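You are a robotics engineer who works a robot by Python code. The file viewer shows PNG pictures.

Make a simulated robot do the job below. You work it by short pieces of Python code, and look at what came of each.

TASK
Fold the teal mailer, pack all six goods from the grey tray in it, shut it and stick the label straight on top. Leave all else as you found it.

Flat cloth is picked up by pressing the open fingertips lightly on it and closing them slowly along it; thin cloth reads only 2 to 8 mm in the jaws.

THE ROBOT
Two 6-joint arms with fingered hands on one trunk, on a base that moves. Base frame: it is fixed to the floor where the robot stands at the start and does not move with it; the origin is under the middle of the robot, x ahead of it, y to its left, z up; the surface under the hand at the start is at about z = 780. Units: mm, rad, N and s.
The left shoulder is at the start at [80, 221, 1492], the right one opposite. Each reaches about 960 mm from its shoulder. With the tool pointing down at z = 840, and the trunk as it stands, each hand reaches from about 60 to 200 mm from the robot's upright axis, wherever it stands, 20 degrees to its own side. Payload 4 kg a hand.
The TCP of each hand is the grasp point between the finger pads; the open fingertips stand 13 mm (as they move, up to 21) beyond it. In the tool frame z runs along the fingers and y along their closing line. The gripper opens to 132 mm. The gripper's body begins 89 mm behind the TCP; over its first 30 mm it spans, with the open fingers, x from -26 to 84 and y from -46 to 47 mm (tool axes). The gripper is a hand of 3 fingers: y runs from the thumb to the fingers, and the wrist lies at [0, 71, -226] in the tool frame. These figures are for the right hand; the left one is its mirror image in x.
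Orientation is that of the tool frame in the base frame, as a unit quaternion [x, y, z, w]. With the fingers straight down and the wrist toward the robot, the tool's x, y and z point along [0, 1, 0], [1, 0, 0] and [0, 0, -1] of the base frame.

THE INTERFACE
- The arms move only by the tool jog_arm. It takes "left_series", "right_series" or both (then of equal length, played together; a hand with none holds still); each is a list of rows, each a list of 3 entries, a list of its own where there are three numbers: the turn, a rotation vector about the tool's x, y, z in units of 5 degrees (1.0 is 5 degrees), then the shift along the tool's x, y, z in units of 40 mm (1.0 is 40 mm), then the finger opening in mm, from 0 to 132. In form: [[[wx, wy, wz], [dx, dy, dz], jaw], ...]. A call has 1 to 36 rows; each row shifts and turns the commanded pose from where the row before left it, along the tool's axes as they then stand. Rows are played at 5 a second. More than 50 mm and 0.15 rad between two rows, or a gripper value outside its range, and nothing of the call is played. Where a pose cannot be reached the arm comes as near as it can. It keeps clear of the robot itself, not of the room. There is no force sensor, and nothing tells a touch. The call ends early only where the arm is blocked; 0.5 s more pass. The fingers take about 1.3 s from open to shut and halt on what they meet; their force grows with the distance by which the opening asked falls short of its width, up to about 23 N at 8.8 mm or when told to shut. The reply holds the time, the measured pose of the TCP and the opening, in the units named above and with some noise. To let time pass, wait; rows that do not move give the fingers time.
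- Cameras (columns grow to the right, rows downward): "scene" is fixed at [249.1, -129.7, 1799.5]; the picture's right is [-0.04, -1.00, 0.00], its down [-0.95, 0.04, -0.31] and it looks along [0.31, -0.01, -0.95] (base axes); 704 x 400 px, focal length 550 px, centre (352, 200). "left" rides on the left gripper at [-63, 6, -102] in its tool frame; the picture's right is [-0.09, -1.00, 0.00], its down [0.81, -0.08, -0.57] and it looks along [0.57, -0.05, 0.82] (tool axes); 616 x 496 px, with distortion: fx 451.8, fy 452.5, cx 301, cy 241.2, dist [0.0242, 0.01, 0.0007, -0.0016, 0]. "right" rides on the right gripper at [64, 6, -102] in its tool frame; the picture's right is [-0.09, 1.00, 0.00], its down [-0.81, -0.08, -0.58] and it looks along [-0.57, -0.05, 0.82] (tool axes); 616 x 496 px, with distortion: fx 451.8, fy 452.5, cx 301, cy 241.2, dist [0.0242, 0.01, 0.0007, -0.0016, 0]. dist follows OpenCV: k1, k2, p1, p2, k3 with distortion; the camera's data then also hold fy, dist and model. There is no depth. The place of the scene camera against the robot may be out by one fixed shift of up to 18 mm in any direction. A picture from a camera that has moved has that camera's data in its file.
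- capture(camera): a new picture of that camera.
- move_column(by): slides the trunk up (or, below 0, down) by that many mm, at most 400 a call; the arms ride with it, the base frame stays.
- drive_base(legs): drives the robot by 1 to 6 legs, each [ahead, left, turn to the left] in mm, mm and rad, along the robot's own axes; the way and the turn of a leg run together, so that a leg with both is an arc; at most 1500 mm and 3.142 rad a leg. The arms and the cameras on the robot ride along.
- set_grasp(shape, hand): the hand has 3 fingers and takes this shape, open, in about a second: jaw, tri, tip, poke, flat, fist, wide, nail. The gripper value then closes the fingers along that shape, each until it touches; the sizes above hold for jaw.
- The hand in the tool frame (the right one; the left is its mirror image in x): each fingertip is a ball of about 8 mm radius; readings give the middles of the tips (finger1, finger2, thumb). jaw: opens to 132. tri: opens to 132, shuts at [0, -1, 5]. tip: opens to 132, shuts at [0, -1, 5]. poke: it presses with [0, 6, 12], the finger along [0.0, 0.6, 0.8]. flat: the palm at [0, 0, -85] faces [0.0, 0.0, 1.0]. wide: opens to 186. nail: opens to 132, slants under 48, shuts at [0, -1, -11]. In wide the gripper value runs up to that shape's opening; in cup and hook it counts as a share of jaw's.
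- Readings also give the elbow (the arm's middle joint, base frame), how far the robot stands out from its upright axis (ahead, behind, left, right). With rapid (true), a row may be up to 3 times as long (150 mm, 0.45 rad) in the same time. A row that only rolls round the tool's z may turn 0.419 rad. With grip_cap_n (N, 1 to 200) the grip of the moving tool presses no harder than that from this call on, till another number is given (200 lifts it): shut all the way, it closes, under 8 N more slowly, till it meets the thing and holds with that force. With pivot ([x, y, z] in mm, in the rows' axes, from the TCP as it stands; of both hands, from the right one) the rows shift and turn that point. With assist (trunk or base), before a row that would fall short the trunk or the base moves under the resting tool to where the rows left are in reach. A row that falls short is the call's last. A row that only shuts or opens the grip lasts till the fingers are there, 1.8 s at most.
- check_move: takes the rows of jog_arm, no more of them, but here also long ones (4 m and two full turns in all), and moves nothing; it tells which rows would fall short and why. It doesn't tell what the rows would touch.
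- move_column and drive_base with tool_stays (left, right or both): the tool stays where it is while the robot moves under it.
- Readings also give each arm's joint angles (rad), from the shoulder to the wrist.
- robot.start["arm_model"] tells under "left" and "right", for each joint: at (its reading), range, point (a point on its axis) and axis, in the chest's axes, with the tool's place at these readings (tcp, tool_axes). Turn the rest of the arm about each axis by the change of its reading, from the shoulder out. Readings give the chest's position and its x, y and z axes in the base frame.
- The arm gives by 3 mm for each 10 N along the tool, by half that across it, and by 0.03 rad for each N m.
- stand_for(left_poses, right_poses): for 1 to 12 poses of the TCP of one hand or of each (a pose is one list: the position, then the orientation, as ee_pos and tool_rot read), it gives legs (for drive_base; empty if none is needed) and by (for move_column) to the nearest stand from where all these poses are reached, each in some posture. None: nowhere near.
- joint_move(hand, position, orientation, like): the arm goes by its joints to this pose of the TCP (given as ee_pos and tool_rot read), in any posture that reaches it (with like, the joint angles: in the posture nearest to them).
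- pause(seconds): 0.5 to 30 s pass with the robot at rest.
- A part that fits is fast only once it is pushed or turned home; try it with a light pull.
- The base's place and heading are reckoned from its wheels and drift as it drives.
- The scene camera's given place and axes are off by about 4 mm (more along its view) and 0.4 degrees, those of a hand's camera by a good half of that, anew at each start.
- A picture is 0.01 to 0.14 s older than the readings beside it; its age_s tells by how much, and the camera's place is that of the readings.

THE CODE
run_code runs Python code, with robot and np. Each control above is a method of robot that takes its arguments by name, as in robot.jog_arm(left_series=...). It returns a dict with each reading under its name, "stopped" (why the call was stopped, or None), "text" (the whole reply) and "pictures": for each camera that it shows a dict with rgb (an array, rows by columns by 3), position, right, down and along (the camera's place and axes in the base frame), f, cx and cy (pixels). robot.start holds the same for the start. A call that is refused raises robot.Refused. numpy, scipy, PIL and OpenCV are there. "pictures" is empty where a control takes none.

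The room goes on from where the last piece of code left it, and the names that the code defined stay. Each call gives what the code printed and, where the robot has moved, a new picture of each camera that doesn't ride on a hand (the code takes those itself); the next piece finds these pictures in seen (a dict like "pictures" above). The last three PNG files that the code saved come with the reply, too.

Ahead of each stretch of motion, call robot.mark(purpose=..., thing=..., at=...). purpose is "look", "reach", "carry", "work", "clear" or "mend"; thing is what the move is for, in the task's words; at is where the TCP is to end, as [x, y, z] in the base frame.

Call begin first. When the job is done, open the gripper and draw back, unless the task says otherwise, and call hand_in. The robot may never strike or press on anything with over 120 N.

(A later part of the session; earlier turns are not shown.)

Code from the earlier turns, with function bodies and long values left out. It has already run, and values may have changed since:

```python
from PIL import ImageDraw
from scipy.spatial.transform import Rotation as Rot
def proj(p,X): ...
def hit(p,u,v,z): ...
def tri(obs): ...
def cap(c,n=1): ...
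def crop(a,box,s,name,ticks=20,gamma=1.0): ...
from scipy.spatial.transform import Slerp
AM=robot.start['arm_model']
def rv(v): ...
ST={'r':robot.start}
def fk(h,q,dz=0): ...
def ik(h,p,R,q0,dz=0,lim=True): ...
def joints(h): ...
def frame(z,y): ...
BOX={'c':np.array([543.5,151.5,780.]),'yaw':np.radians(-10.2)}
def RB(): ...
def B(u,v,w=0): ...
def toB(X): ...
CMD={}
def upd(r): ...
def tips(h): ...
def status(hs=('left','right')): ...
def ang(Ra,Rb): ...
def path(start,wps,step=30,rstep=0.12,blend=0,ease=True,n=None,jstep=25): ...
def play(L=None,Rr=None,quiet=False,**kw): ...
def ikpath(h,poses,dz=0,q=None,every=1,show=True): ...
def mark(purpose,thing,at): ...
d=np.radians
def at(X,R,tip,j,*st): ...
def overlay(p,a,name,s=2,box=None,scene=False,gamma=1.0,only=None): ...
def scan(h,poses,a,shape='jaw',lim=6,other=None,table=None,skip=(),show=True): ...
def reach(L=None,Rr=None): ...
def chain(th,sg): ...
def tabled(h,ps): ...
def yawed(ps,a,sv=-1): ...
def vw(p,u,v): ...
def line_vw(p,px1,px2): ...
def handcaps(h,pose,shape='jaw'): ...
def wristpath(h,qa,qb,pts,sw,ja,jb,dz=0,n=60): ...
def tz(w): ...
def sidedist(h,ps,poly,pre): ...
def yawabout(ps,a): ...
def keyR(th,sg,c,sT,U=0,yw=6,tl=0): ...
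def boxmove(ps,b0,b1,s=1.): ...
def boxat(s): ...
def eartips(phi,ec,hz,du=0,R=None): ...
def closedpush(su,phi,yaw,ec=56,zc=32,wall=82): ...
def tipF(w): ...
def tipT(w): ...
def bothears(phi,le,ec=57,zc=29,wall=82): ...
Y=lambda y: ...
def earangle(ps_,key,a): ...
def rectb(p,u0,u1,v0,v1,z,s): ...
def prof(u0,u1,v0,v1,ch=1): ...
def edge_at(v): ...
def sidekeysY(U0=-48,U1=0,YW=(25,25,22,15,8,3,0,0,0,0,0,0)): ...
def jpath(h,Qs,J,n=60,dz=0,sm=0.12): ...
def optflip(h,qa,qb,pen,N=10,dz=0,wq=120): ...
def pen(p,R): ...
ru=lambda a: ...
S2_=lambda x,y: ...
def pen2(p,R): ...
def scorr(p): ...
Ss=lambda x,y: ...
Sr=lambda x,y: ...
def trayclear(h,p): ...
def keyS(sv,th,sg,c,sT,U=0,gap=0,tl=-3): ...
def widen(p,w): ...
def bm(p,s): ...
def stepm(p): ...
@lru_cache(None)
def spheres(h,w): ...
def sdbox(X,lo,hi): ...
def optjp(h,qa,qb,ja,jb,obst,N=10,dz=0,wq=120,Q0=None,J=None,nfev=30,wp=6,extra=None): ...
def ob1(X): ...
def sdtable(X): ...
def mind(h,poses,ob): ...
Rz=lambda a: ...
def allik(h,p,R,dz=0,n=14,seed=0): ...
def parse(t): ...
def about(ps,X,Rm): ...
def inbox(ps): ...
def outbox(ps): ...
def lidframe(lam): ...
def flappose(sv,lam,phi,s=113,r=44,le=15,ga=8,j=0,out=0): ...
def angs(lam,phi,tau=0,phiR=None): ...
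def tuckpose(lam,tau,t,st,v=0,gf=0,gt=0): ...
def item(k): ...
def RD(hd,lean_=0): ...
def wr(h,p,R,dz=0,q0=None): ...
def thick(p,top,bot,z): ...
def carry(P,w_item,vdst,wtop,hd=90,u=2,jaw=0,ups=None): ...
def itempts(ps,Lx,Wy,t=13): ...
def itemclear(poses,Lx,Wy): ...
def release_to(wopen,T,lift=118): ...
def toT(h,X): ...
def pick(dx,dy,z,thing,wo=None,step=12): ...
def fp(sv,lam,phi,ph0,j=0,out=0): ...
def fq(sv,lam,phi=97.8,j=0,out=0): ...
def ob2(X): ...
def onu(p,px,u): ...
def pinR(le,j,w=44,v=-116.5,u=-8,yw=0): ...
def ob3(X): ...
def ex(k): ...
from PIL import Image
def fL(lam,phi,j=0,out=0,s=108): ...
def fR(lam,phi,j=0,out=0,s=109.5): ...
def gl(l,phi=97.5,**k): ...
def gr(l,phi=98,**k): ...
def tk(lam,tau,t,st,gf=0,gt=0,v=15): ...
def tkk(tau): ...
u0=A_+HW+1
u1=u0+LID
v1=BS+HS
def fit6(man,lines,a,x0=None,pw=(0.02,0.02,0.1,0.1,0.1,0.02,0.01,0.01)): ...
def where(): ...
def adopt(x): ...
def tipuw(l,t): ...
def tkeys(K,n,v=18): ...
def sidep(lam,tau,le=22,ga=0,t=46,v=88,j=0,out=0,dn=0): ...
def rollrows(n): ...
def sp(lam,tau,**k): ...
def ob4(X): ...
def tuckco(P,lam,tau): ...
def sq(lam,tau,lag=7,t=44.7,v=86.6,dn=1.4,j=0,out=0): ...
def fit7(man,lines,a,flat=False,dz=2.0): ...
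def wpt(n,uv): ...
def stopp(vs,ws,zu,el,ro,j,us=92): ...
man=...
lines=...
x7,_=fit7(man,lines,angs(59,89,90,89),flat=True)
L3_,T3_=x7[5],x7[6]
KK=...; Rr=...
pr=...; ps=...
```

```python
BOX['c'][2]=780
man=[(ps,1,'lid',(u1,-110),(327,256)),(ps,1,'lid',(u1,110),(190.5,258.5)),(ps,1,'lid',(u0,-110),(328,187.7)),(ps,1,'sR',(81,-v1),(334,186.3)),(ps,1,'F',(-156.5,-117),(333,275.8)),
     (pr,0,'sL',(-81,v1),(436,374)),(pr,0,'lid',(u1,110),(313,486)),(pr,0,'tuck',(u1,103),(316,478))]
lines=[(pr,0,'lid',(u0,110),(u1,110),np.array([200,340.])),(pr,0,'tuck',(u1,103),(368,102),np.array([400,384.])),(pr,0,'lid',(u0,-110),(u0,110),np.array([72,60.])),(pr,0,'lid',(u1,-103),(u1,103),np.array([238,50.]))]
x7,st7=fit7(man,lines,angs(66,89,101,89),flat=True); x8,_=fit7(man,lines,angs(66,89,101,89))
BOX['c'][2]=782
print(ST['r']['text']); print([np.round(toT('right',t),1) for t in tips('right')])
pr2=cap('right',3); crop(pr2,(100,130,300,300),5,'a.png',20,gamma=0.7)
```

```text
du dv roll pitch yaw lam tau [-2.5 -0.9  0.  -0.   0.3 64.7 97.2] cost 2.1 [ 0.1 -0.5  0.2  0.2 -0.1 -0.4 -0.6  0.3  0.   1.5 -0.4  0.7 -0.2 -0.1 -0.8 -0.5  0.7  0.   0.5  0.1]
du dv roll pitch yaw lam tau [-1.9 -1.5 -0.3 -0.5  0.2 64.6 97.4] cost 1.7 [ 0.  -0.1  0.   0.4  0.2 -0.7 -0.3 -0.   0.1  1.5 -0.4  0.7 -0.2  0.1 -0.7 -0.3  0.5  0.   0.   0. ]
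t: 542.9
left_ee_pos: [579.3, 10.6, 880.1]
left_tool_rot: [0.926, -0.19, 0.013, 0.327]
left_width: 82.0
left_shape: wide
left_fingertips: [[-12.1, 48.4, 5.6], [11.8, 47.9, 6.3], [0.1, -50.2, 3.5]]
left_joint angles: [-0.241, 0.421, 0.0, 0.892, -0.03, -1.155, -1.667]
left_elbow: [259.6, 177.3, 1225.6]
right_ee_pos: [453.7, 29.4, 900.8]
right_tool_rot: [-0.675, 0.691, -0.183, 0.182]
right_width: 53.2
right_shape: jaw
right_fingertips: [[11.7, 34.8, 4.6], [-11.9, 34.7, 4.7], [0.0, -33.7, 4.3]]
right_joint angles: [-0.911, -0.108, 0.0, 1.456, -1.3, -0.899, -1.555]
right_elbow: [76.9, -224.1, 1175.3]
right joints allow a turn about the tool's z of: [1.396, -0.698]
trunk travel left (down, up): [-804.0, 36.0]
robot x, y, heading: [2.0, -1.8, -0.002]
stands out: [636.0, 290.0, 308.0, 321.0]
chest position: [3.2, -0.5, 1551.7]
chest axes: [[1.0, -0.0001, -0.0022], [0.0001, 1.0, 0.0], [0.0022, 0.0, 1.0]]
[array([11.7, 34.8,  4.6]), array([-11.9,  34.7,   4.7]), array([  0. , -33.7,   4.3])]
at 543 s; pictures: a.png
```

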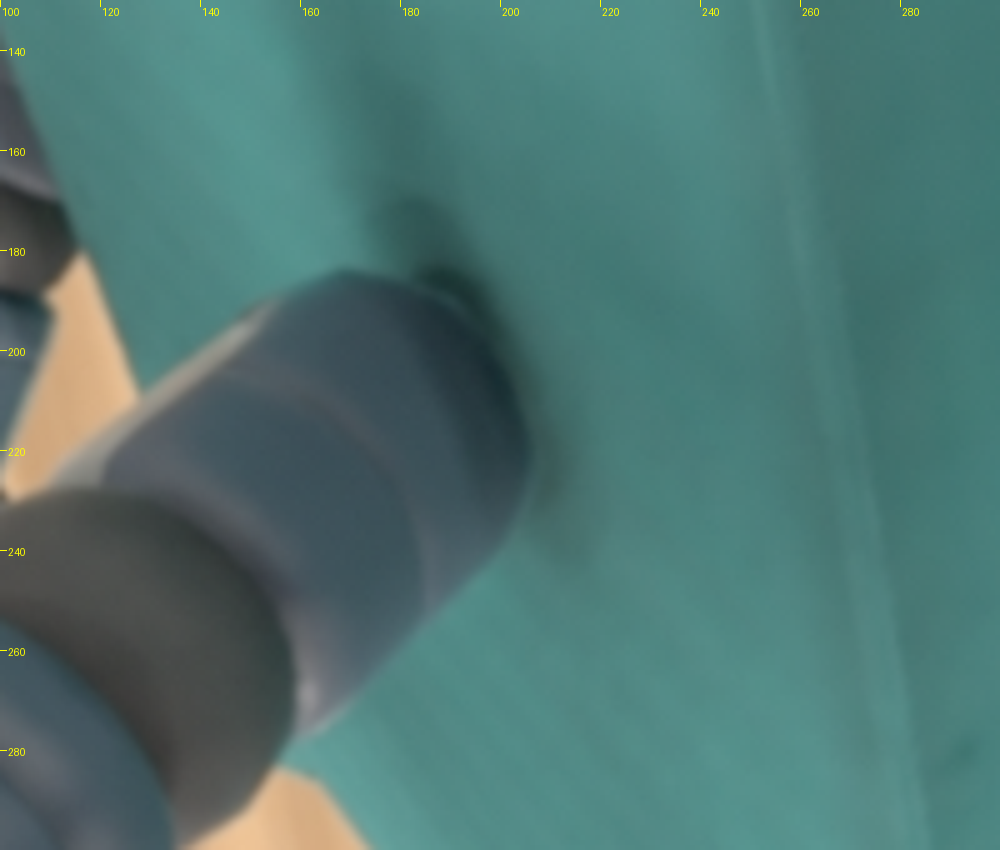

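```python
adopt([-2,-0.9,0,0,0,0.3]); BOX['c'][2]=782
def tf(th,f,v=23.5):
    th=np.array([th[0],v,th[1]]); f=np.array([f[0],v,f[1]]); y=f-th; L_=np.linalg.norm(y); y/=L_; z=np.array([-y[2],0,y[0]]); w=L_-17
    return at(B(*th),RB()@frame(z,y),tipT(w),w)
def thu(lam,st,n):
    H,es,ei=lidframe(lam); X=H+es*st-ei*n; return X[[0,2]]
print([np.round(toB(t),1) for t in tips('right')])
W=[tf(thu(66,115,5),(-78.5,97)),tf(thu(70.5,118,6),(-84,97)),tf(thu(75,120,6.5),(-97,93.5)),tf(thu(80,121,7),(-102,89))]
print([round(w[2]) for w in W])
Rr=[W[0]]+path(W[0],W[1:],step=7,rstep=0.07,blend=0.5)
print(len(Rr),[round(float(np.linalg.norm(a[0]-b[0])),1) for a,b in zip([CMD['right']]+Rr,Rr)])
scan('right',Rr,dict(angs(80,89,93,89)),lim=14,other=('left',[CMD['left']]),skip=('lid','tuck'))
if reach(None,Rr):
    mark('work','mailer lid, press it shut',tf(thu(91,122,8),(-104,85))[0]); play(None,Rr,grip_cap_n=200)
    pr=cap('right',4); ps=cap('scene',12); aa=angs(80,89,93,89)
    overlay(pr,aa,'b.png',1.5,gamma=0.7)
    crop(ps,(180,180,345,295),8,'a.png',10,gamma=0.6)
```

```text
BOX [505.    6.2 780. ] -1.0
[array([-79.6,  10.9,  97.4]), array([-79.4,  34.5,  97.5]), array([-20.3,  22.1, 131.9])]
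[48, 44, 50, 50]
6 [1.2, 2.6, 5.5, 6.3, 6.4, 3.4]
right near: [(9.3, 2, 'f1d', 'F'), (9.3, 2, 'f2d', 'F')]
right B [-71.02  23.19 104.7 ] err(B) [ 0.36 -0.31  2.78] rot err [ 0.12 -0.2   0.13] w 51.7 jaw q [-0.84 -0.08  0.    1.5  -0.92 -0.91 -1.88]
   tipsB [[-101.0, 11.7, 91.4], [-101.8, 34.6, 91.1], [-36.3, 23.1, 110.1]]
t 544.5 stopped None chest z 1551.7
at 544 s; pictures: scene, b.png, a.png
```

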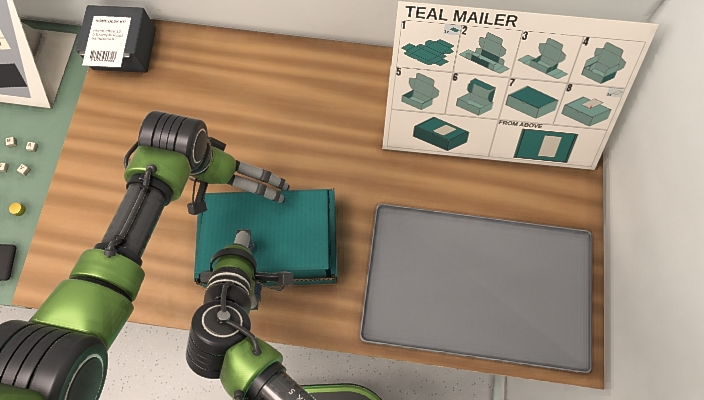

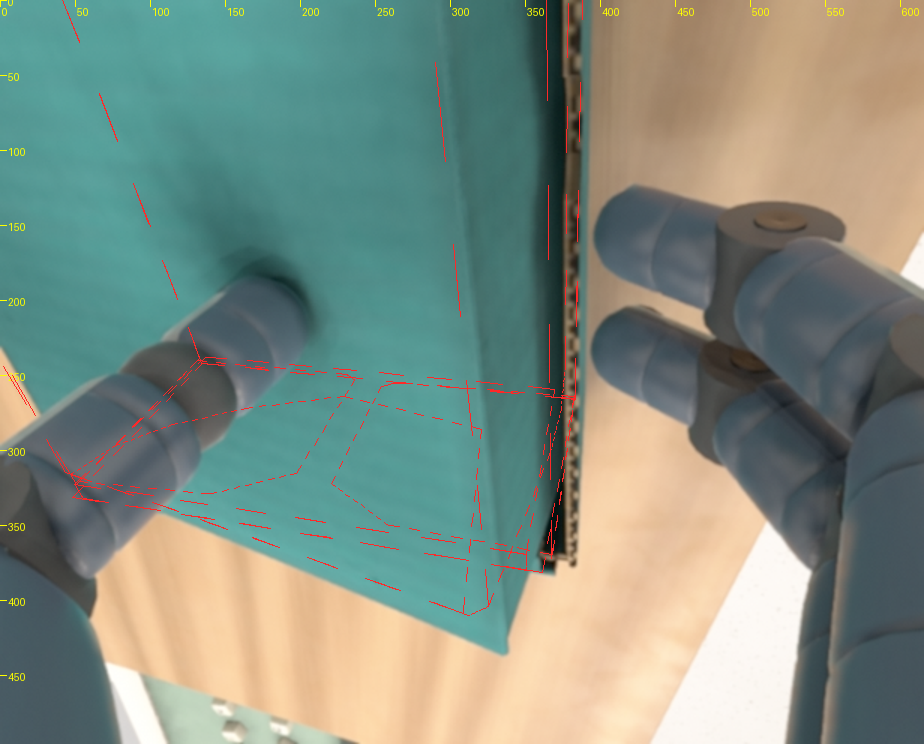

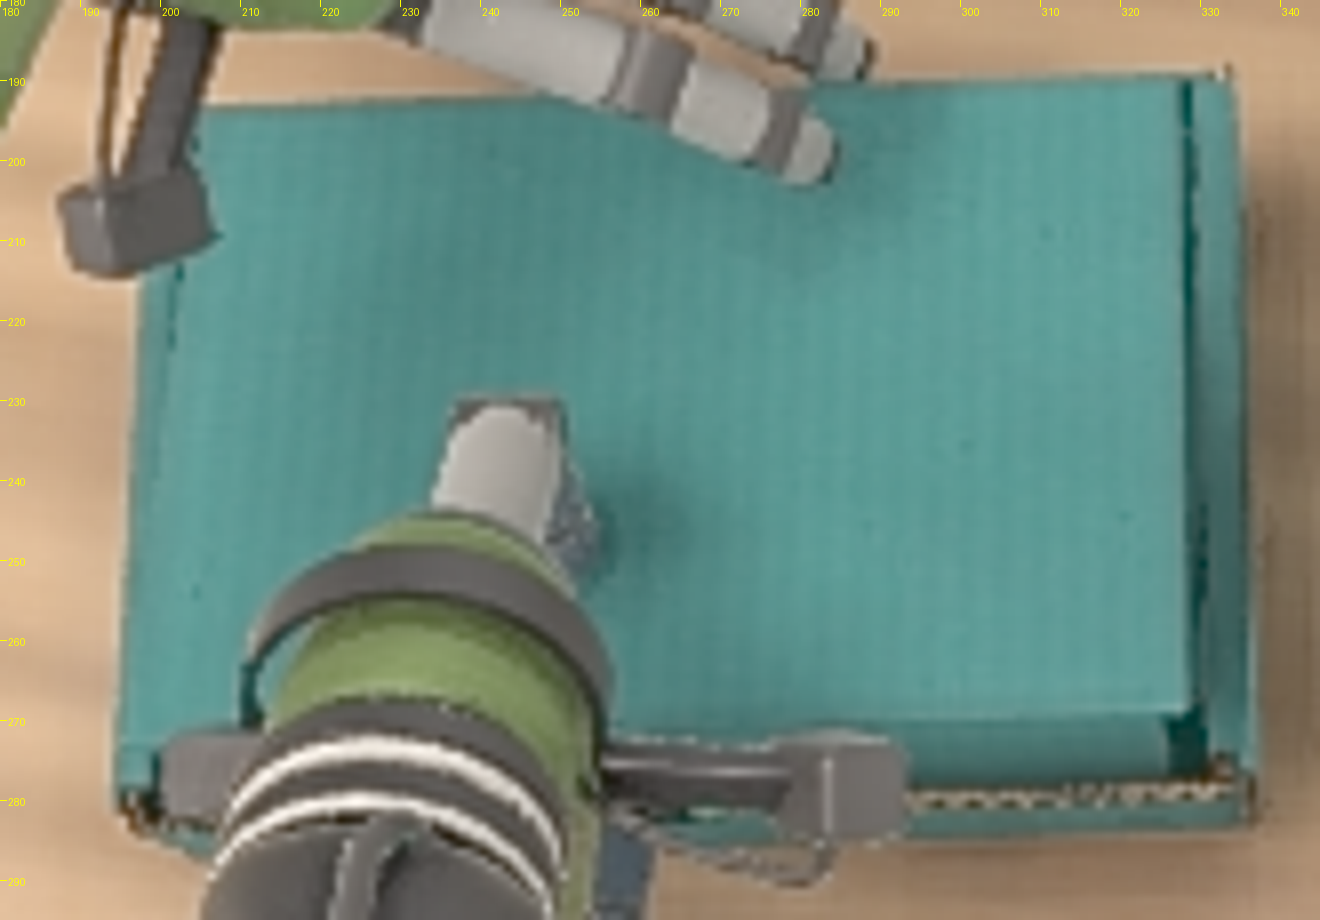

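```python
W=[tf((-37.5,96),(-107,85)),tf((-38,80),(-108,76))]
Rr=path(CMD['right'],W,step=6,rstep=0.06,blend=0.5); print(len(Rr),[round(w[2]) for w in W])
if reach(None,Rr):
    play(None,Rr)
    pr=cap('right',4); ps=cap('scene',12); pl=cap('left',3); aa=angs(90,89,87,89)
    overlay(pr,aa,'b.png',1.5,gamma=0.7); overlay(pl,aa,'c.png',1.2,gamma=0.7)
    crop(ps,(180,180,345,295),8,'a.png',10,gamma=0.6)
```

```text
5 [53, 53]
right B [-72.74  24.26  86.7 ] err(B) [1.02 0.76 4.24] rot err [ 0.44 -0.37 -0.19] w 54.9 jaw q [-0.76 -0.01  0.    1.44 -0.65 -0.93 -2.1 ]
   tipsB [[-106.7, 12.9, 79.3], [-106.6, 36.9, 79.5], [-35.7, 24.0, 85.3]]
t 546.0 stopped None chest z 1551.9
at 546 s; pictures: scene, b.png, c.png, a.png
```

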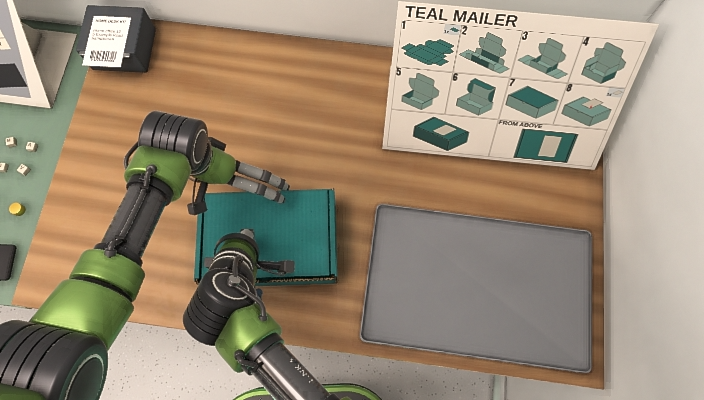

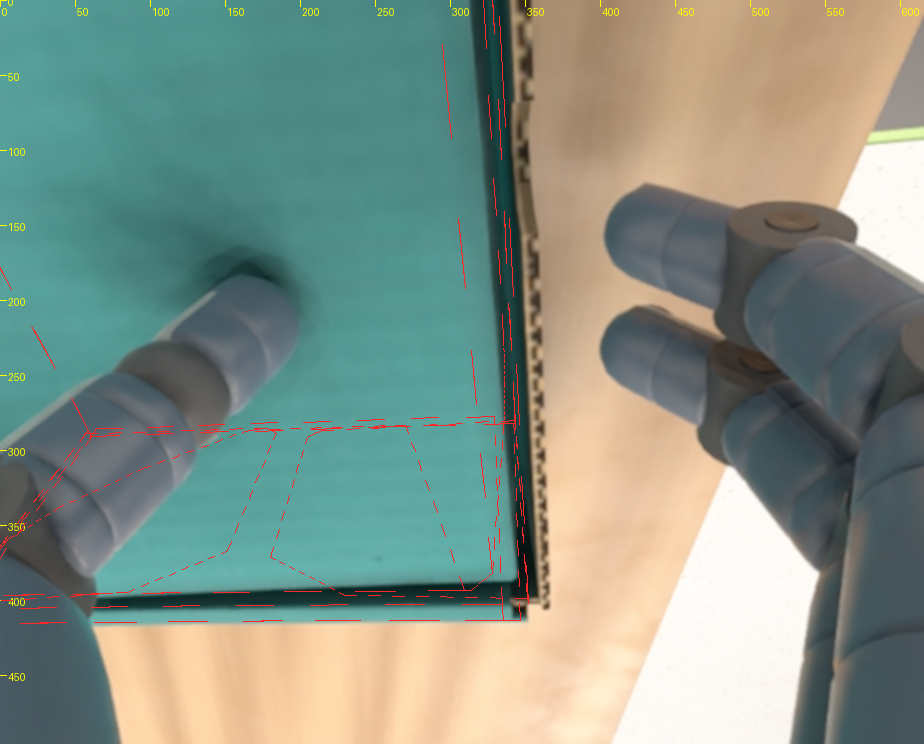

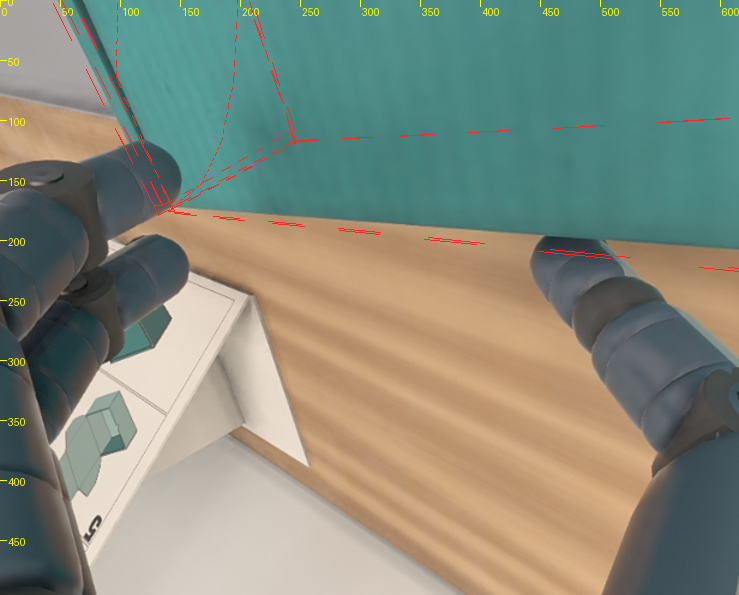

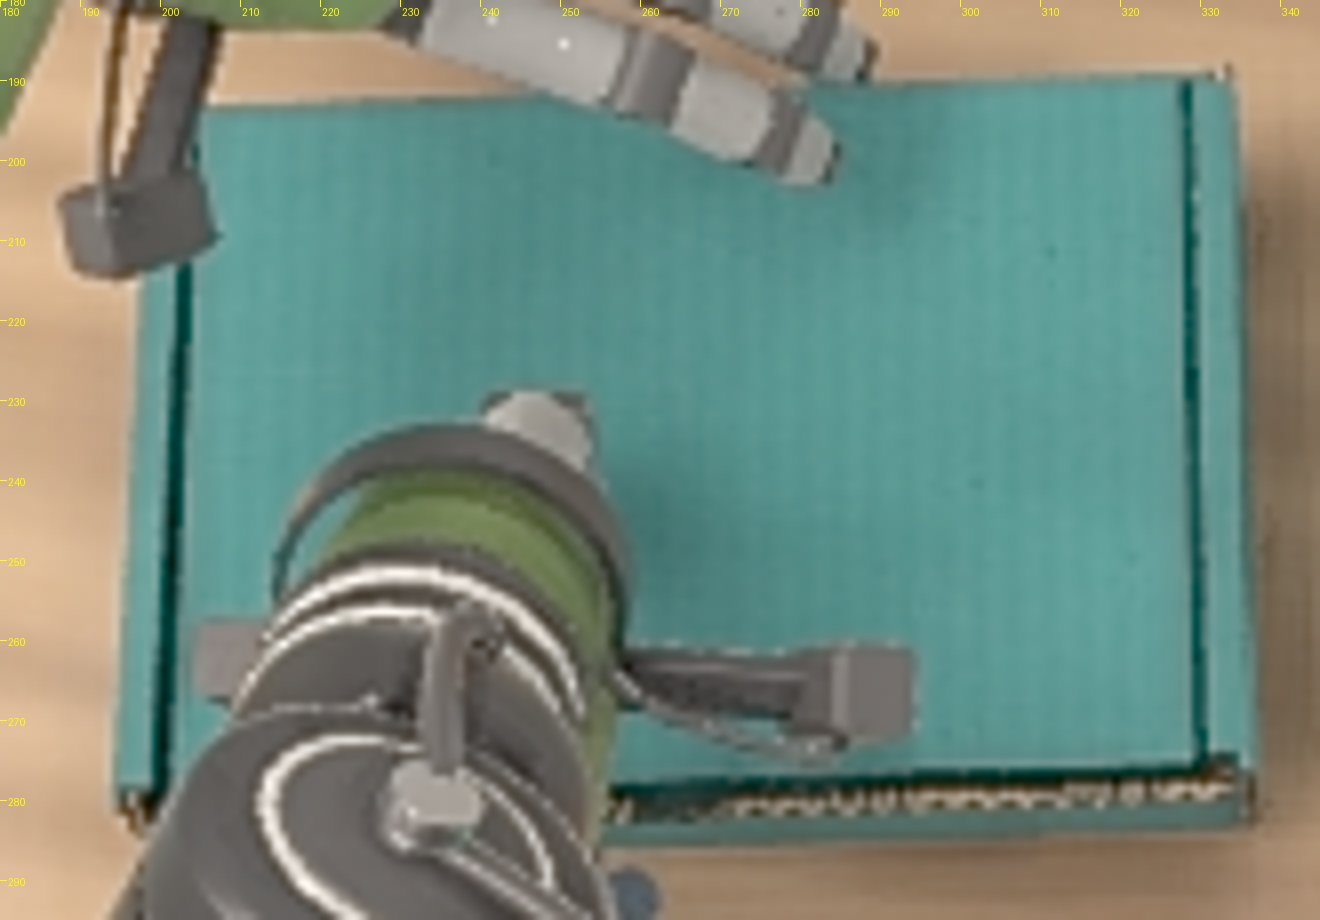

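```python
for j in robot.start['arm_model']['left']['joints'] if 'joints' in robot.start['arm_model']['left'] else robot.start['arm_model']['left']: print(j)
def Rlab(pitch,head,roll=0):
    z=np.array([np.cos(d(pitch))*np.cos(d(head)),np.cos(d(pitch))*np.sin(d(head)),-np.sin(d(pitch))]); y=np.array([0,0,1.])-z*z[2]; y/=np.linalg.norm(y); return frame(z,y)@rv([0,0,d(roll)])
NE=np.array([854.5,331.5,855.5]); eL=np.array([np.cos(d(-5.1)),np.sin(d(-5.1)),0])
for dz in (-140,-180,-220,-260):
    for pi_ in (10,16,22):
        p_=at(NE+eL*9,Rlab(pi_,-5.1),np.array([0,-0.5,4.5]),0)
        o=[]
        for q0 in ([0.2,0.6,0,0.8,0,0.5,0],[0.2,0.6,0,0.8,1.5,-0.3,-1.5]):
            q,e=ik('left',p_[0],p_[1],np.array(q0,float),dz); o.append((np.round(q,2).tolist(),round(float(e),1)))
        print(dz,pi_,o)
```

```text
at
range
point
axis
slides
tcp
tool_axes
-140 10 [([0.21, 0.82, 0.0, 0.21, 0.45, -0.41, -0.64], 16.2), ([0.21, 0.82, 0.0, 0.21, 0.45, -0.41, -0.64], 16.2)]
-140 16 [([0.21, 0.85, 0.0, 0.21, 0.31, -0.51, -0.51], 13.5), ([0.21, 0.85, 0.0, 0.21, 0.31, -0.51, -0.51], 13.5)]
-140 22 [([0.2, 0.88, 0.0, 0.21, 0.21, -0.63, -0.42], 13.7), ([0.2, 0.88, 0.0, 0.21, 0.21, -0.63, -0.42], 13.7)]
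-180 10 [([0.22, 0.74, 0.0, 0.48, 0.37, -0.57, -0.56], 0.0), ([0.22, 0.74, 0.0, 0.48, 0.37, -0.57, -0.56], 0.0)]
-180 16 [([0.22, 0.75, 0.0, 0.52, 0.26, -0.72, -0.45], 0.0), ([0.22, 0.75, 0.0, 0.52, 0.26, -0.72, -0.45], 0.0)]
-180 22 [([0.21, 0.8, 0.0, 0.49, 0.19, -0.83, -0.39], 0.0), ([0.21, 0.8, 0.0, 0.49, 0.19, -0.83, -0.39], 0.0)]
-220 10 [([0.22, 0.64, 0.0, 0.77, 0.29, -0.77, -0.45], 0.0), ([0.22, 0.64, 0.0, 0.77, 0.29, -0.77, -0.45], 0.0)]
-220 16 [([0.22, 0.67, 0.0, 0.78, 0.22, -0.9, -0.39], 0.0), ([0.22, 0.67, 0.0, 0.78, 0.22, -0.9, -0.39], 0.0)]
-220 22 [([0.21, 0.72, 0.0, 0.76, 0.16, -1.02, -0.35], 0.0), ([0.21, 0.72, 0.0, 0.76, 0.16, -1.02, -0.35], 0.0)]
-260 10 [([0.22, 0.61, 0.0, 0.95, 0.25, -0.9, -0.4], 0.0), ([0.22, 0.61, 0.0, 0.95, 0.25, -0.9, -0.4], 0.0)]
-260 16 [([0.22, 0.65, 0.0, 0.95, 0.2, -1.03, -0.36], 0.0), ([0.22, 0.65, 0.0, 0.95, 0.2, -1.03, -0.36], 0.0)]
-260 22 [([0.21, 0.7, 0.0, 0.92, 0.15, -1.15, -0.33], 0.0), ([0.21, 0.7, 0.0, 0.92, 0.15, -1.15, -0.33], 0.0)]
at 546 s; pictures: none, as the robot has not moved
```

```python
print(np.round(AM['left']['range'],2),np.round(AM['right']['range'],2))
BOX['c'][2]=780; adopt([-5,0,0,0,0,0.7]); yawB=np.degrees(BOX['yaw'])
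for dz in (0,-100,-200):
    for pi_ in (15,38):
        p_=at(B(-49,-15,104),Rlab(pi_,yawB),np.array([0,-0.5,4.5]),0)
        q,e=ik('left',p_[0],p_[1],np.array([-0.8,0,0,1.8,-1,-1,0.5]),dz); print('L',dz,pi_,np.round(q,2),round(float(e),1),np.round(fk('left',q,dz)[2][3]))
    for le,bk in ((0,0),(0,20),(25,0),(25,20)):
        z=np.array([-np.sin(d(bk)),np.sin(d(le)),0]); z[2]=-np.sqrt(1-z@z); y=np.array([-1.,0,0])-z*(-z[0]); y/=np.linalg.norm(y)
        p_=[B(35,-15,95),RB()@frame(z,y),20]
        q,e=ik('right',p_[0],p_[1],joints('right'),dz); pts=fk('right',q,dz)[2]; print('R',dz,le,bk,np.round(q,2),round(float(e),1),np.round(pts[3]),np.round(toB(pts[5])))
print(toB(fk('left',ik('left',*at(B(-49,-15,104),Rlab(38,yawB),np.array([0,-0.5,4.5]),0)[:2],np.array([-0.8,0,0,1.8,-1,-1,0.5]),0)[0])[2][5]))
```

```text
[[-1.87  1.87]
 [-1.15  2.16]
 [ 0.    0.  ]
 [ 0.03  2.57]
 [-2.86  2.86]
 [-2.01  2.01]
 [-3.    3.  ]] [[-1.87  1.87]
 [-1.15  2.16]
 [ 0.    0.  ]
 [ 0.03  2.57]
 [-2.86  2.86]
 [-2.01  2.01]
 [-3.    3.  ]]
BOX [500.    6.2 780. ] -0.3
L 0 15 [-0.93 -0.15  0.    1.34 -0.63 -0.89  1.26] 0.0 [  66.  235. 1176.]
L 0 38 [-0.77 -0.11  0.    1.51 -0.15 -1.26  0.8 ] 0.0 [  75.  222. 1175.]
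R 0 0 0 [-0.5   0.19  0.    1.22 -0.44 -0.83 -2.43] 0.0 [ 174. -169. 1192.] [-36. -15. 321.]
R 0 0 20 [-0.43  0.43  0.    0.91 -0.17 -1.03 -2.64] 0.0 [ 251. -143. 1227.] [ 46. -15. 331.]
R 0 25 0 [-0.3   0.1   0.    1.27  0.21 -0.59 -2.81] 0.0 [ 150. -200. 1183.] [ -36. -110.  300.]
R 0 25 20 [-0.23  0.33  0.    0.99  0.42 -0.89 -3.  ] 4.0 [ 230. -186. 1209.] [  44. -118.  308.]
L -100 15 [-0.93 -0.24  0.    1.73 -0.53 -1.14  1.06] 0.0 [  45.  263. 1079.]
L -100 38 [-0.77 -0.14  0.    1.84 -0.14 -1.55  0.76] 0.0 [  66.  231. 1076.]
R -100 0 0 [-0.5   0.16  0.    1.55 -0.36 -1.11 -2.57] 0.0 [ 163. -175. 1088.] [-36. -15. 321.]
R -100 0 20 [-0.43  0.37  0.    1.3  -0.15 -1.35 -2.7 ] 0.0 [ 232. -151. 1116.] [ 46. -15. 331.]
R -100 25 0 [-0.3   0.06  0.    1.62  0.15 -0.89 -2.73] 0.0 [ 135. -204. 1080.] [ -36. -110.  300.]
R -100 25 20 [-0.22  0.27  0.    1.37  0.37 -1.19 -2.89] 0.0 [ 210. -192. 1101.] [  46. -121.  306.]
L -200 15 [-0.93 -0.26  0.    2.03 -0.48 -1.4   0.92] 0.0 [ 42. 267. 980.]
L -200 38 [-0.77 -0.1   0.    2.09 -0.15 -1.84  0.71] 0.0 [ 78. 220. 975.]
R -200 0 0 [-0.5   0.21  0.    1.79 -0.32 -1.38 -2.67] 0.0 [ 178. -166.  993.] [-36. -15. 321.]
R -200 0 20 [-0.43  0.4   0.    1.54 -0.14 -1.62 -2.74] 0.0 [ 243. -147. 1022.] [ 46. -15. 331.]
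R -200 25 0 [-0.3   0.1   0.    1.87  0.13 -1.17 -2.68] 0.0 [ 148. -200.  982.] [ -36. -110.  300.]
R -200 25 20 [-0.22  0.29  0.    1.62  0.34 -1.45 -2.79] 0.0 [ 219. -189. 1004.] [  46. -121.  306.]
[-186.5   -14.97  301.78]
at 546 s; pictures: none, as the robot has not moved
```

```python
def Rpress(le,bk):
    z=np.array([-np.sin(d(bk)),np.sin(d(le)),0]); z[2]=-np.sqrt(1-z@z); y=np.array([-1.,0,0])-z*(-z[0]); y/=np.linalg.norm(y); return RB()@frame(z,y)
aC=angs(91,89,87,89)
cR=CMD['right']; wR=[B(22,-108,128),Rpress(22,14),0]
Rr=path(cR,[[cR[0]+[0,0,26],cR[1],cR[2],12],wR],step=32,rstep=0.12,blend=0.8)
cL=CMD['left']; pre=[np.array([735.,341,884]),Rlab(25,-5.1),40]
sl=Slerp([0,1],Rot.from_matrix([cL[1],pre[1]]))
L=path(cL,[[cL[0]+RB()@np.array([16,14,26.]),cL[1],80,18],[np.array([670.,170,915]),sl(0.5).as_matrix(),55],pre],step=42,rstep=0.13,blend=0.8)
print(len(L),len(Rr),np.degrees(ang(cL[1],pre[1]))); Qq,_=ikpath('left',L); print(np.round(Qq[:,[0,1,3,4,5,6]].T,2)); ikpath('right',Rr)
scan('left',L,aC,lim=20,other=('right',Rr),table=-200); scan('right',Rr[1:],aC,lim=14)
print(reach(L,Rr))
```

```text
18 9 105.8070213110353
left ik err max 0.0 at 16 min [-0.23  0.34  0.    0.46 -0.03 -1.21 -1.7 ] max [ 0.28  0.56  0.    1.02  0.26 -0.62 -0.55] end [ 0.28  0.56  0.    0.46  0.26 -0.62 -0.55]
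[[-0.23 -0.21 -0.18 -0.13 -0.09 -0.05 -0.01  0.03  0.07  0.1   0.13  0.16  0.19  0.21  0.23  0.25  0.27  0.28]
 [ 0.44  0.44  0.43  0.41  0.39  0.37  0.36  0.35  0.35  0.34  0.34  0.35  0.37  0.39  0.42  0.46  0.52  0.56]
 [ 0.88  0.91  0.94  0.97  0.99  1.01  1.02  1.02  1.02  1.01  0.98  0.94  0.89  0.84  0.76  0.67  0.55  0.46]
 [-0.03 -0.02 -0.01  0.01  0.04  0.06  0.08  0.1   0.12  0.14  0.15  0.17  0.19  0.2   0.22  0.23  0.25  0.26]
 [-1.16 -1.2  -1.21 -1.2  -1.19 -1.17 -1.15 -1.13 -1.11 -1.08 -1.04 -0.99 -0.94 -0.89 -0.83 -0.76 -0.68 -0.62]
 [-1.68 -1.7  -1.67 -1.61 -1.54 -1.47 -1.4  -1.32 -1.24 -1.16 -1.08 -1.   -0.92 -0.84 -0.75 -0.67 -0.58 -0.55]]
right ik err max 12.0 at 8 min [-0.75 -0.03  0.    1.38 -0.63 -1.03 -3.  ] max [-0.09  0.14  0.    1.55  0.3  -0.9  -2.12] end [-0.09  0.14  0.    1.38  0.3  -1.03 -3.  ]
left near: [(8.0, 0, 'thd', 'B'), (8.8, 0, 'thd', 'lid'), (10.6, 0, 'thm', 'lid'), (10.9, 0, 'thm', 'B')]
right near: [(11.7, 0, 'thd', 'lid')]
right hand would fall short: row 9 (row 9: joint 6 at its end (1 is at the shoulder); short by 16.0 mm and 0.052 rad; another posture of the arm reaches the last pose; with assist the robot looks for a place from which the rows are in reach)
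False
at 546 s; pictures: scene
```

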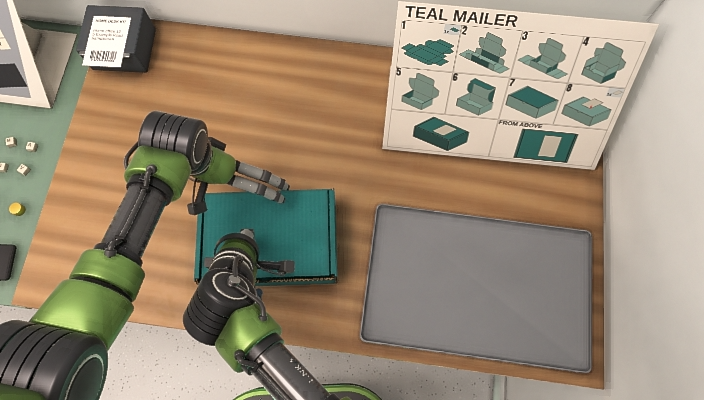

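```python
def Rpress(le,bk,yw=25):
    z=np.array([-np.sin(d(bk)),np.sin(d(le)),0]); z[2]=-np.sqrt(1-z@z); y=np.array([-np.cos(d(yw)),np.sin(d(yw)),0]); y=y-z*(y@z); y/=np.linalg.norm(y); return RB()@frame(z,y)
wR=[B(22,-108,128),Rpress(24,10),0]
Rr=path(cR,[[cR[0]+[0,0,26],cR[1],cR[2],12],wR],step=32,rstep=0.12,blend=0.8)
pre=[np.array([728.,341,886]),Rlab(25,-5.1),40]
L=path(cL,[[cL[0]+RB()@np.array([16,14,26.]),cL[1],80,18],[np.array([665.,170,915]),sl(0.5).as_matrix(),55],pre],step=42,rstep=0.135,blend=0.8)
ikpath('right',Rr); print(np.round(ik('right',wR[0],wR[1],joints('right'),-190)[0],2))
if reach(L,Rr):
    mark('reach','label',NE); play(L,Rr)
    ps=cap('scene',12); pl=cap('left',6); pr=cap('right',4)
    crop(ps,(180,180,345,295),7,'a.png',10,gamma=0.6); crop(pl,(0,0,616,496),1.8,'b.png',20); crop(pr,(0,0,616,496),1.6,'c.png',20,gamma=0.7)
```

```text
right ik err max 0.0 at 8 min [-0.75 -0.02  0.    1.41 -0.63 -1.06 -2.54] max [-0.12  0.12  0.    1.54  0.07 -0.94 -2.12] end [-0.12  0.12  0.    1.41  0.07 -1.06 -2.54]
[-0.12  0.18  0.    1.89  0.06 -1.6  -2.51]
left B [226.25 337.51 106.3 ] err(B) [0.09 1.5  0.3 ] rot err [-0.22 -0.19  0.16] w 39.1 wide q [ 0.28  0.47  0.    0.64  0.25 -0.7  -0.53]
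   tipsB [[241.9, 324.4, 130.0], [243.1, 348.0, 129.6], [217.7, 338.9, 78.0]]
right B [  20.8  -108.13  130.2 ] err(B) [-1.2  -0.13  2.2 ] rot err [ 0.12  0.08 -0.15] w 0.1 jaw q [-0.12  0.1   0.    1.44  0.07 -1.07 -2.54]
   tipsB [[13.1, -115.9, 124.8], [22.6, -95.7, 132.8], [20.4, -107.3, 129.5]]
t 550.5 stopped None chest z 1552.3
at 551 s; pictures: scene, a.png, b.png, c.png
```

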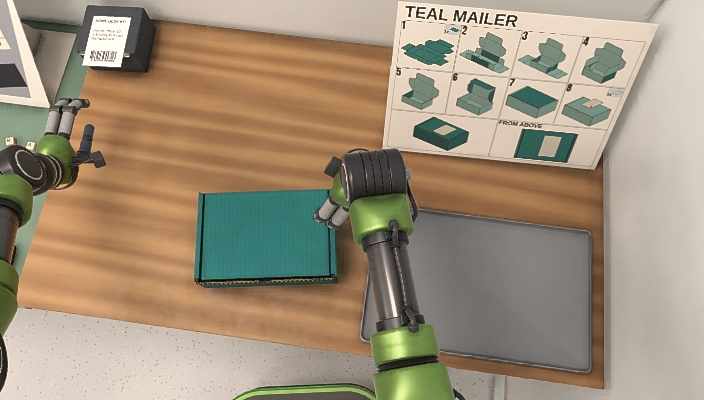

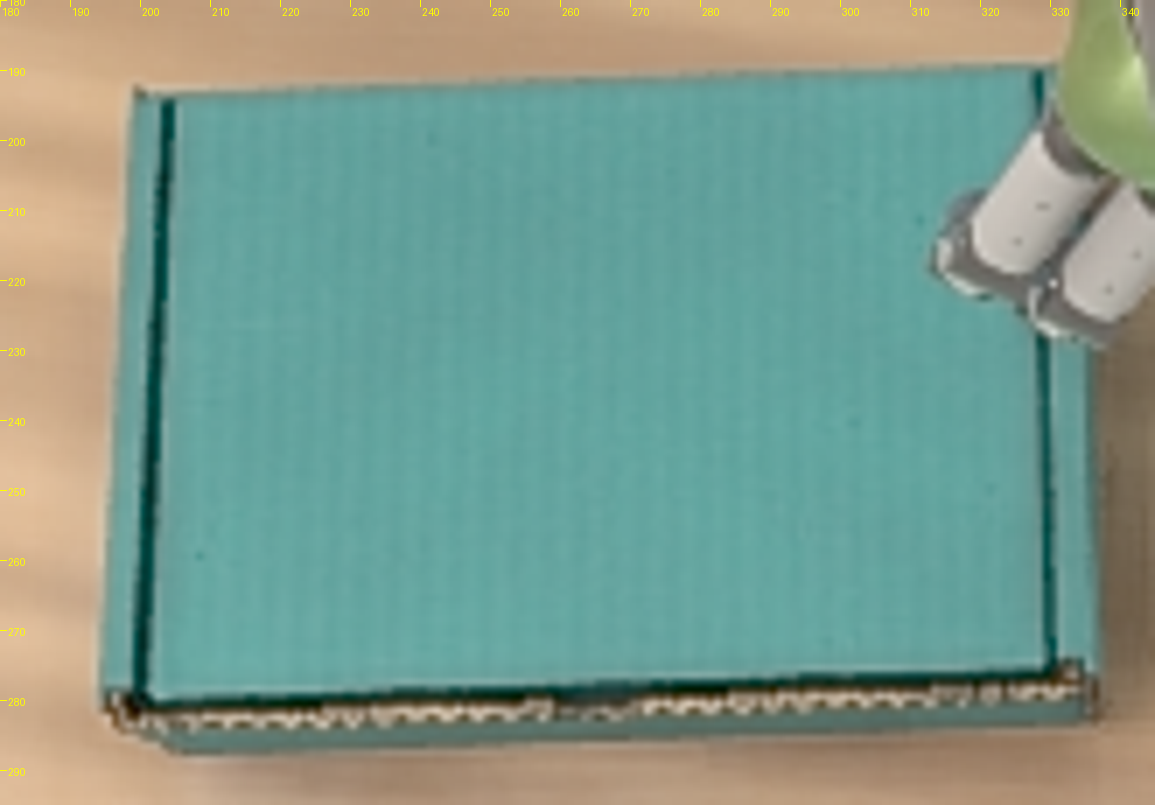

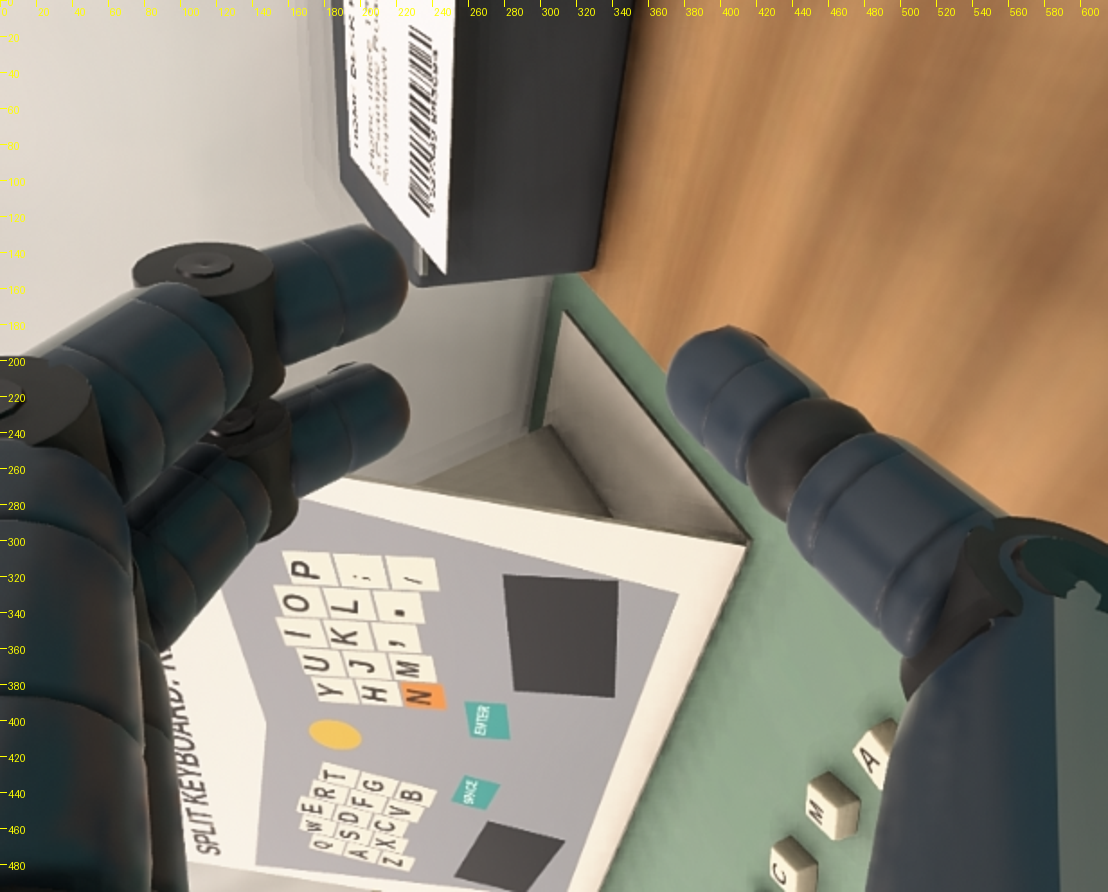

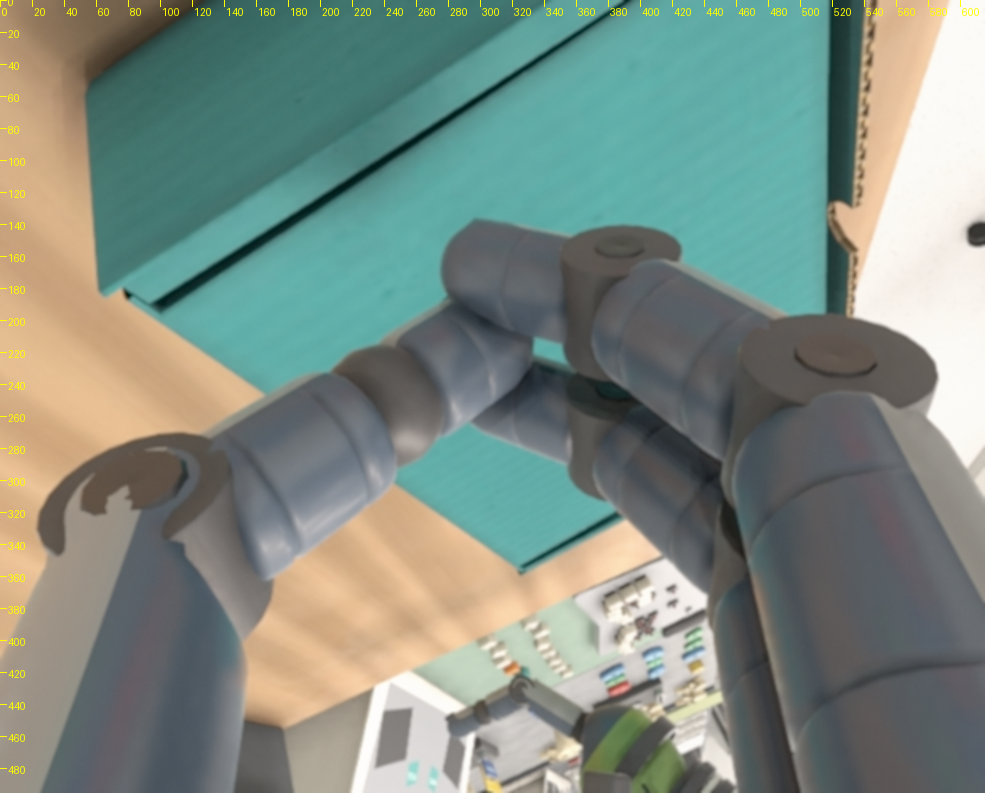

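```python
plA=pl; ps=cap('scene',16); pc=scorr(ps)
im=Image.new('RGB',(1400,900)); im.paste(crop(pl,(180,0,290,170),5,None,10),(0,0)); im.paste(crop(ps,(70,5,150,80),10,None,10),(580,0)); im.save('a.png')
print(tri([(pc,81.8,65.6),(pl,248,151.5)]),tri([(pc,93.2,15.6),(pl,195,86)]))
for z in (854,856,858): print(z,hit(pl,248,151.5,z),hit(pl,252.3,5,z),hit(pl,195,86,z),hit(pc,81.8,65.6,z),hit(pc,121,67.2,z))
print(proj(pl,NE))
```

```text
(array([857.86, 370.37, 855.04]), [array([0.1, 0. ]), array([-0.1,  0.1])]) (array([973.73, 360.49, 854.58]), [array([-0.,  0.]), array([-0. , -0.1])])
854 [860.76 371.38 854.  ] [853.93 299.75 854.  ] [976.27 361.08 854.  ] [858.53 371.02 854.  ] [851.74 293.78 854.  ]
856 [855.08 369.25 856.  ] [848.41 299.41 856.  ] [967.7 359.2 856. ] [857.24 369.95 856.  ] [850.47 292.87 856.  ]
858 [849.39 367.12 858.  ] [842.9  299.07 858.  ] [959.13 357.33 858.  ] [855.96 368.88 858.  ] [849.2  291.96 858.  ]
[249.03  77.96]
at 551 s; pictures: a.png
```

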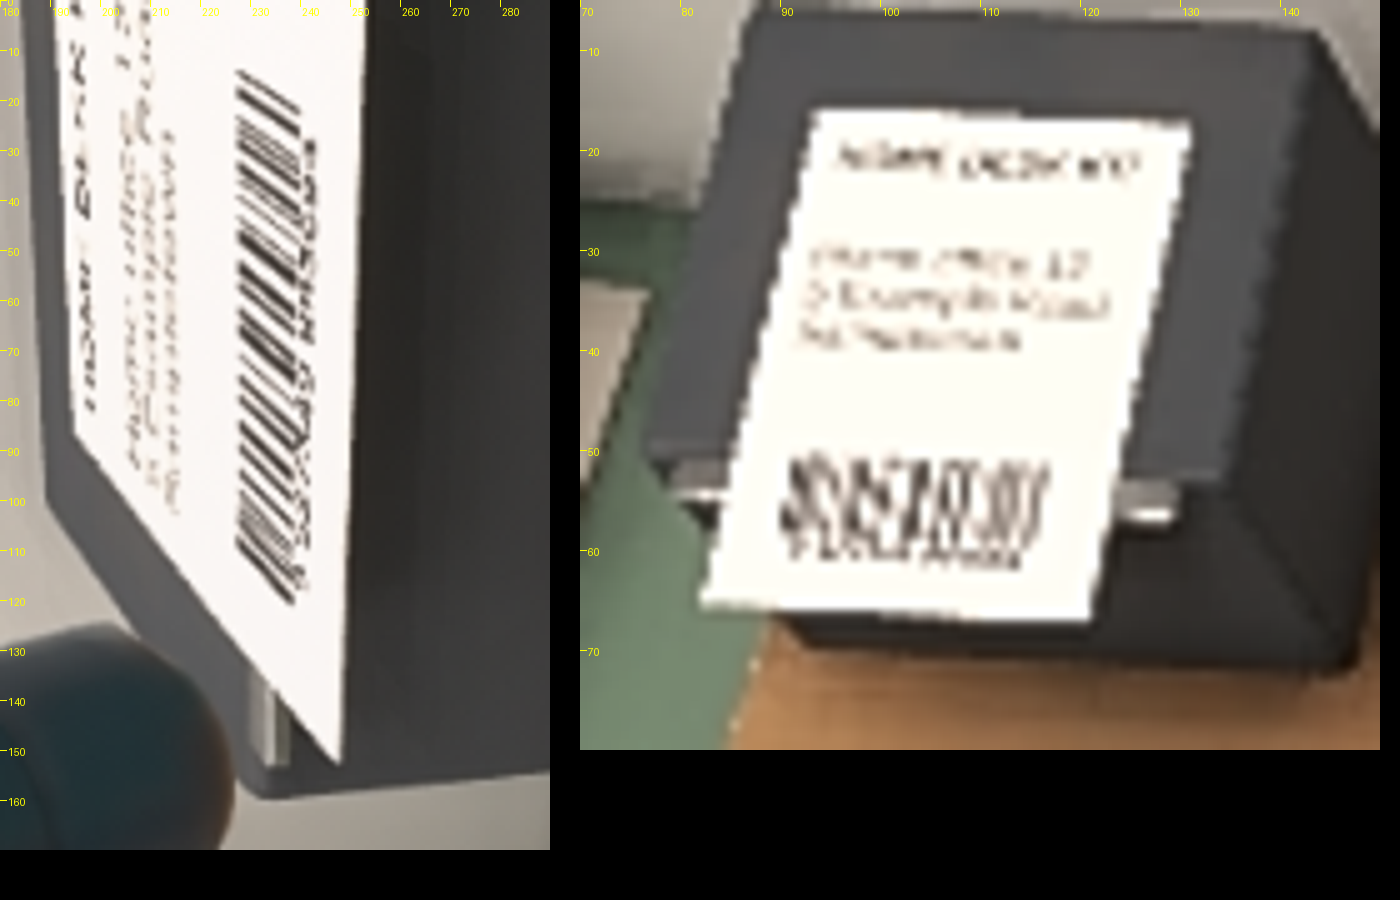

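```python
mark('reach','label',NE)
r=upd(robot.move_column(by=-195,tool_stays='both')); print(r['stopped']); status()
pl=cap('left',4)
print(hit(pl,248,151.5,855), proj(pl,np.array([857.86,370.37,855.04])))
crop(pl,(150,0,400,220),4,'a.png',10)
```

```text
None
left B [225.26 335.8  107.3 ] err(B) [-0.9 -0.2  1.3] rot err [-0.11 -0.08  0.13] w 39.1 wide q [ 0.28  0.3   0.    1.49  0.16 -1.38 -0.37]
   tipsB [[241.0, 322.6, 131.0], [242.2, 346.2, 130.6], [216.6, 337.3, 79.0]]
right B [  20.8  -108.03  131.4 ] err(B) [-1.2  -0.03  3.4 ] rot err [ 0.11 -0.11 -0.02] w 0.1 jaw q [-0.12  0.17  0.    1.93  0.06 -1.63 -2.5 ]
   tipsB [[13.2, -115.8, 126.0], [22.6, -95.6, 134.0], [20.4, -107.2, 130.7]]
t 554.0 stopped None chest z 1357.9
[863.73 371.44 855.  ] [251.49 153.15]
at 554 s; pictures: scene, a.png
```

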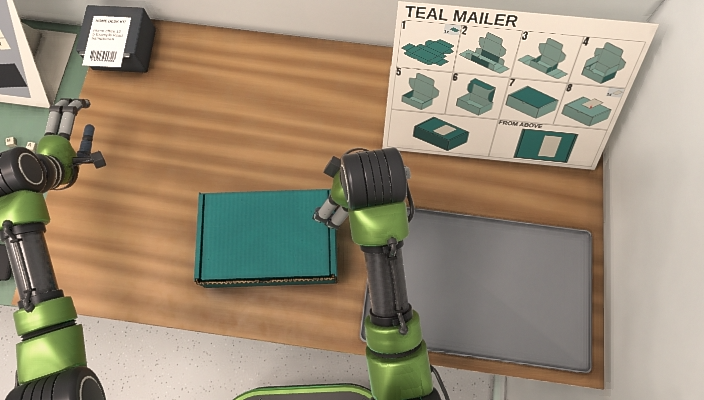

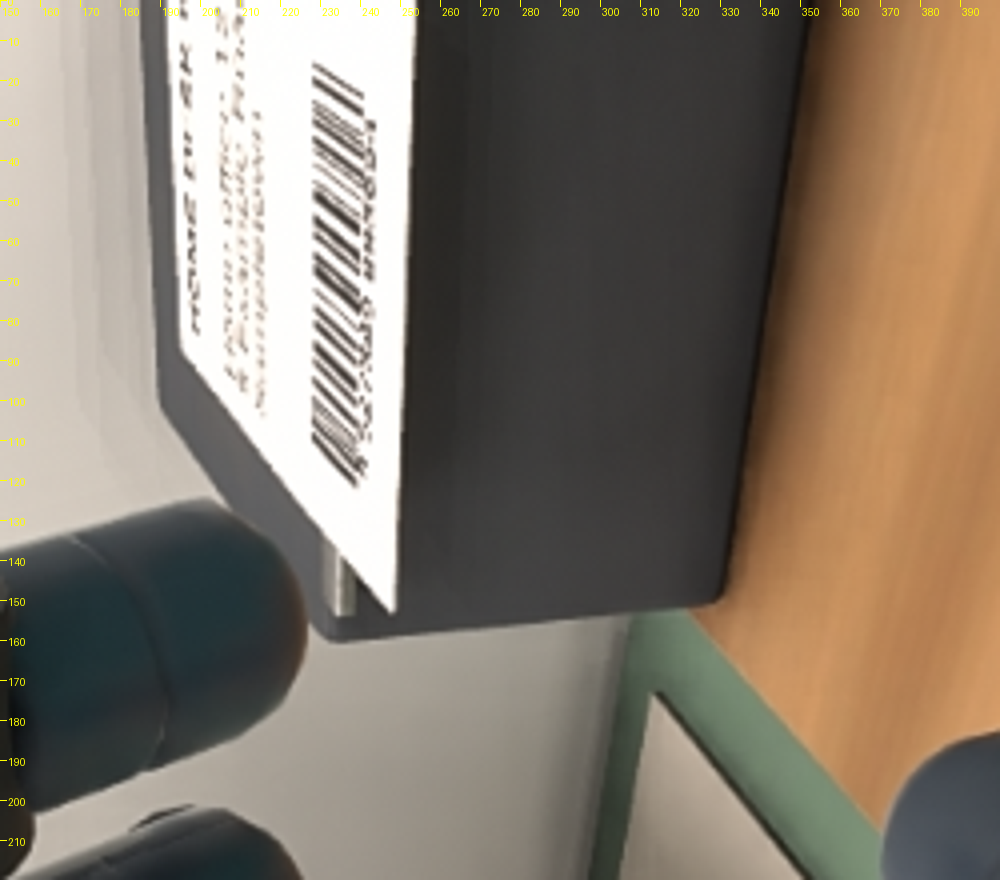

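```python
NE=np.array([854.5,331.8,855.0]); TM=np.array([0,-0.5,4.5])
gl_=at(NE+eL*10,Rlab(10,-5.1),TM,28); hv=at(NE-eL*28+[0,0,2],Rlab(11,-5.1),TM,30)
L=path(CMD['left'],[hv,gl_+[14]],step=34,rstep=0.1,blend=0.6); print(len(L)); ikpath('left',L)
if reach(L,None):
    mark('reach','label',gl_[0]); play(L,None)
    pl=cap('left',6); ps=cap('scene',10); pc=scorr(ps)
    im=crop(pl,(0,0,616,496),2,None,20); dr=ImageDraw.Draw(im)
    eN=np.array([-eL[1],eL[0],0]); LP=[NE+eN*38.7,NE+eN*38.7+eL*116,NE-eN*38.7+eL*116,NE-eN*38.7]
    for i in range(4):
        q=proj(pl,np.linspace(LP[i],LP[(i+1)%4],20))*2
        for k in range(0,19,2): dr.line([tuple(q[k]),tuple(q[k+1])],fill=(255,0,0))
    im.save('a.png'); crop(ps,(50,0,170,110),8,'b.png',10); print(np.round(tips('left'),1))
```

```text
7
left ik err max 0.0 at 0 min [ 0.22  0.34  0.    0.61  0.17 -1.29 -0.51] max [ 0.27  0.69  0.    1.39  0.33 -0.65 -0.37] end [ 0.22  0.69  0.    0.61  0.33 -0.65 -0.51]
left B [358.31 326.23  77.3 ] err(B) [-0.03 -0.8   1.03] rot err [-0.05  0.05 -0.13] w 28.3 wide q [ 0.22  0.65  0.    0.69  0.32 -0.69 -0.49]
   tipsB [[366.4, 313.9, 98.1], [367.8, 338.0, 98.5], [357.8, 326.1, 53.4]]
t 555.8 stopped None chest z 1357.5
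[[868.1 318.1 878.1]
 [869.6 342.2 878.5]
 [859.6 330.3 833.4]]
at 556 s; pictures: scene, a.png, b.png
```

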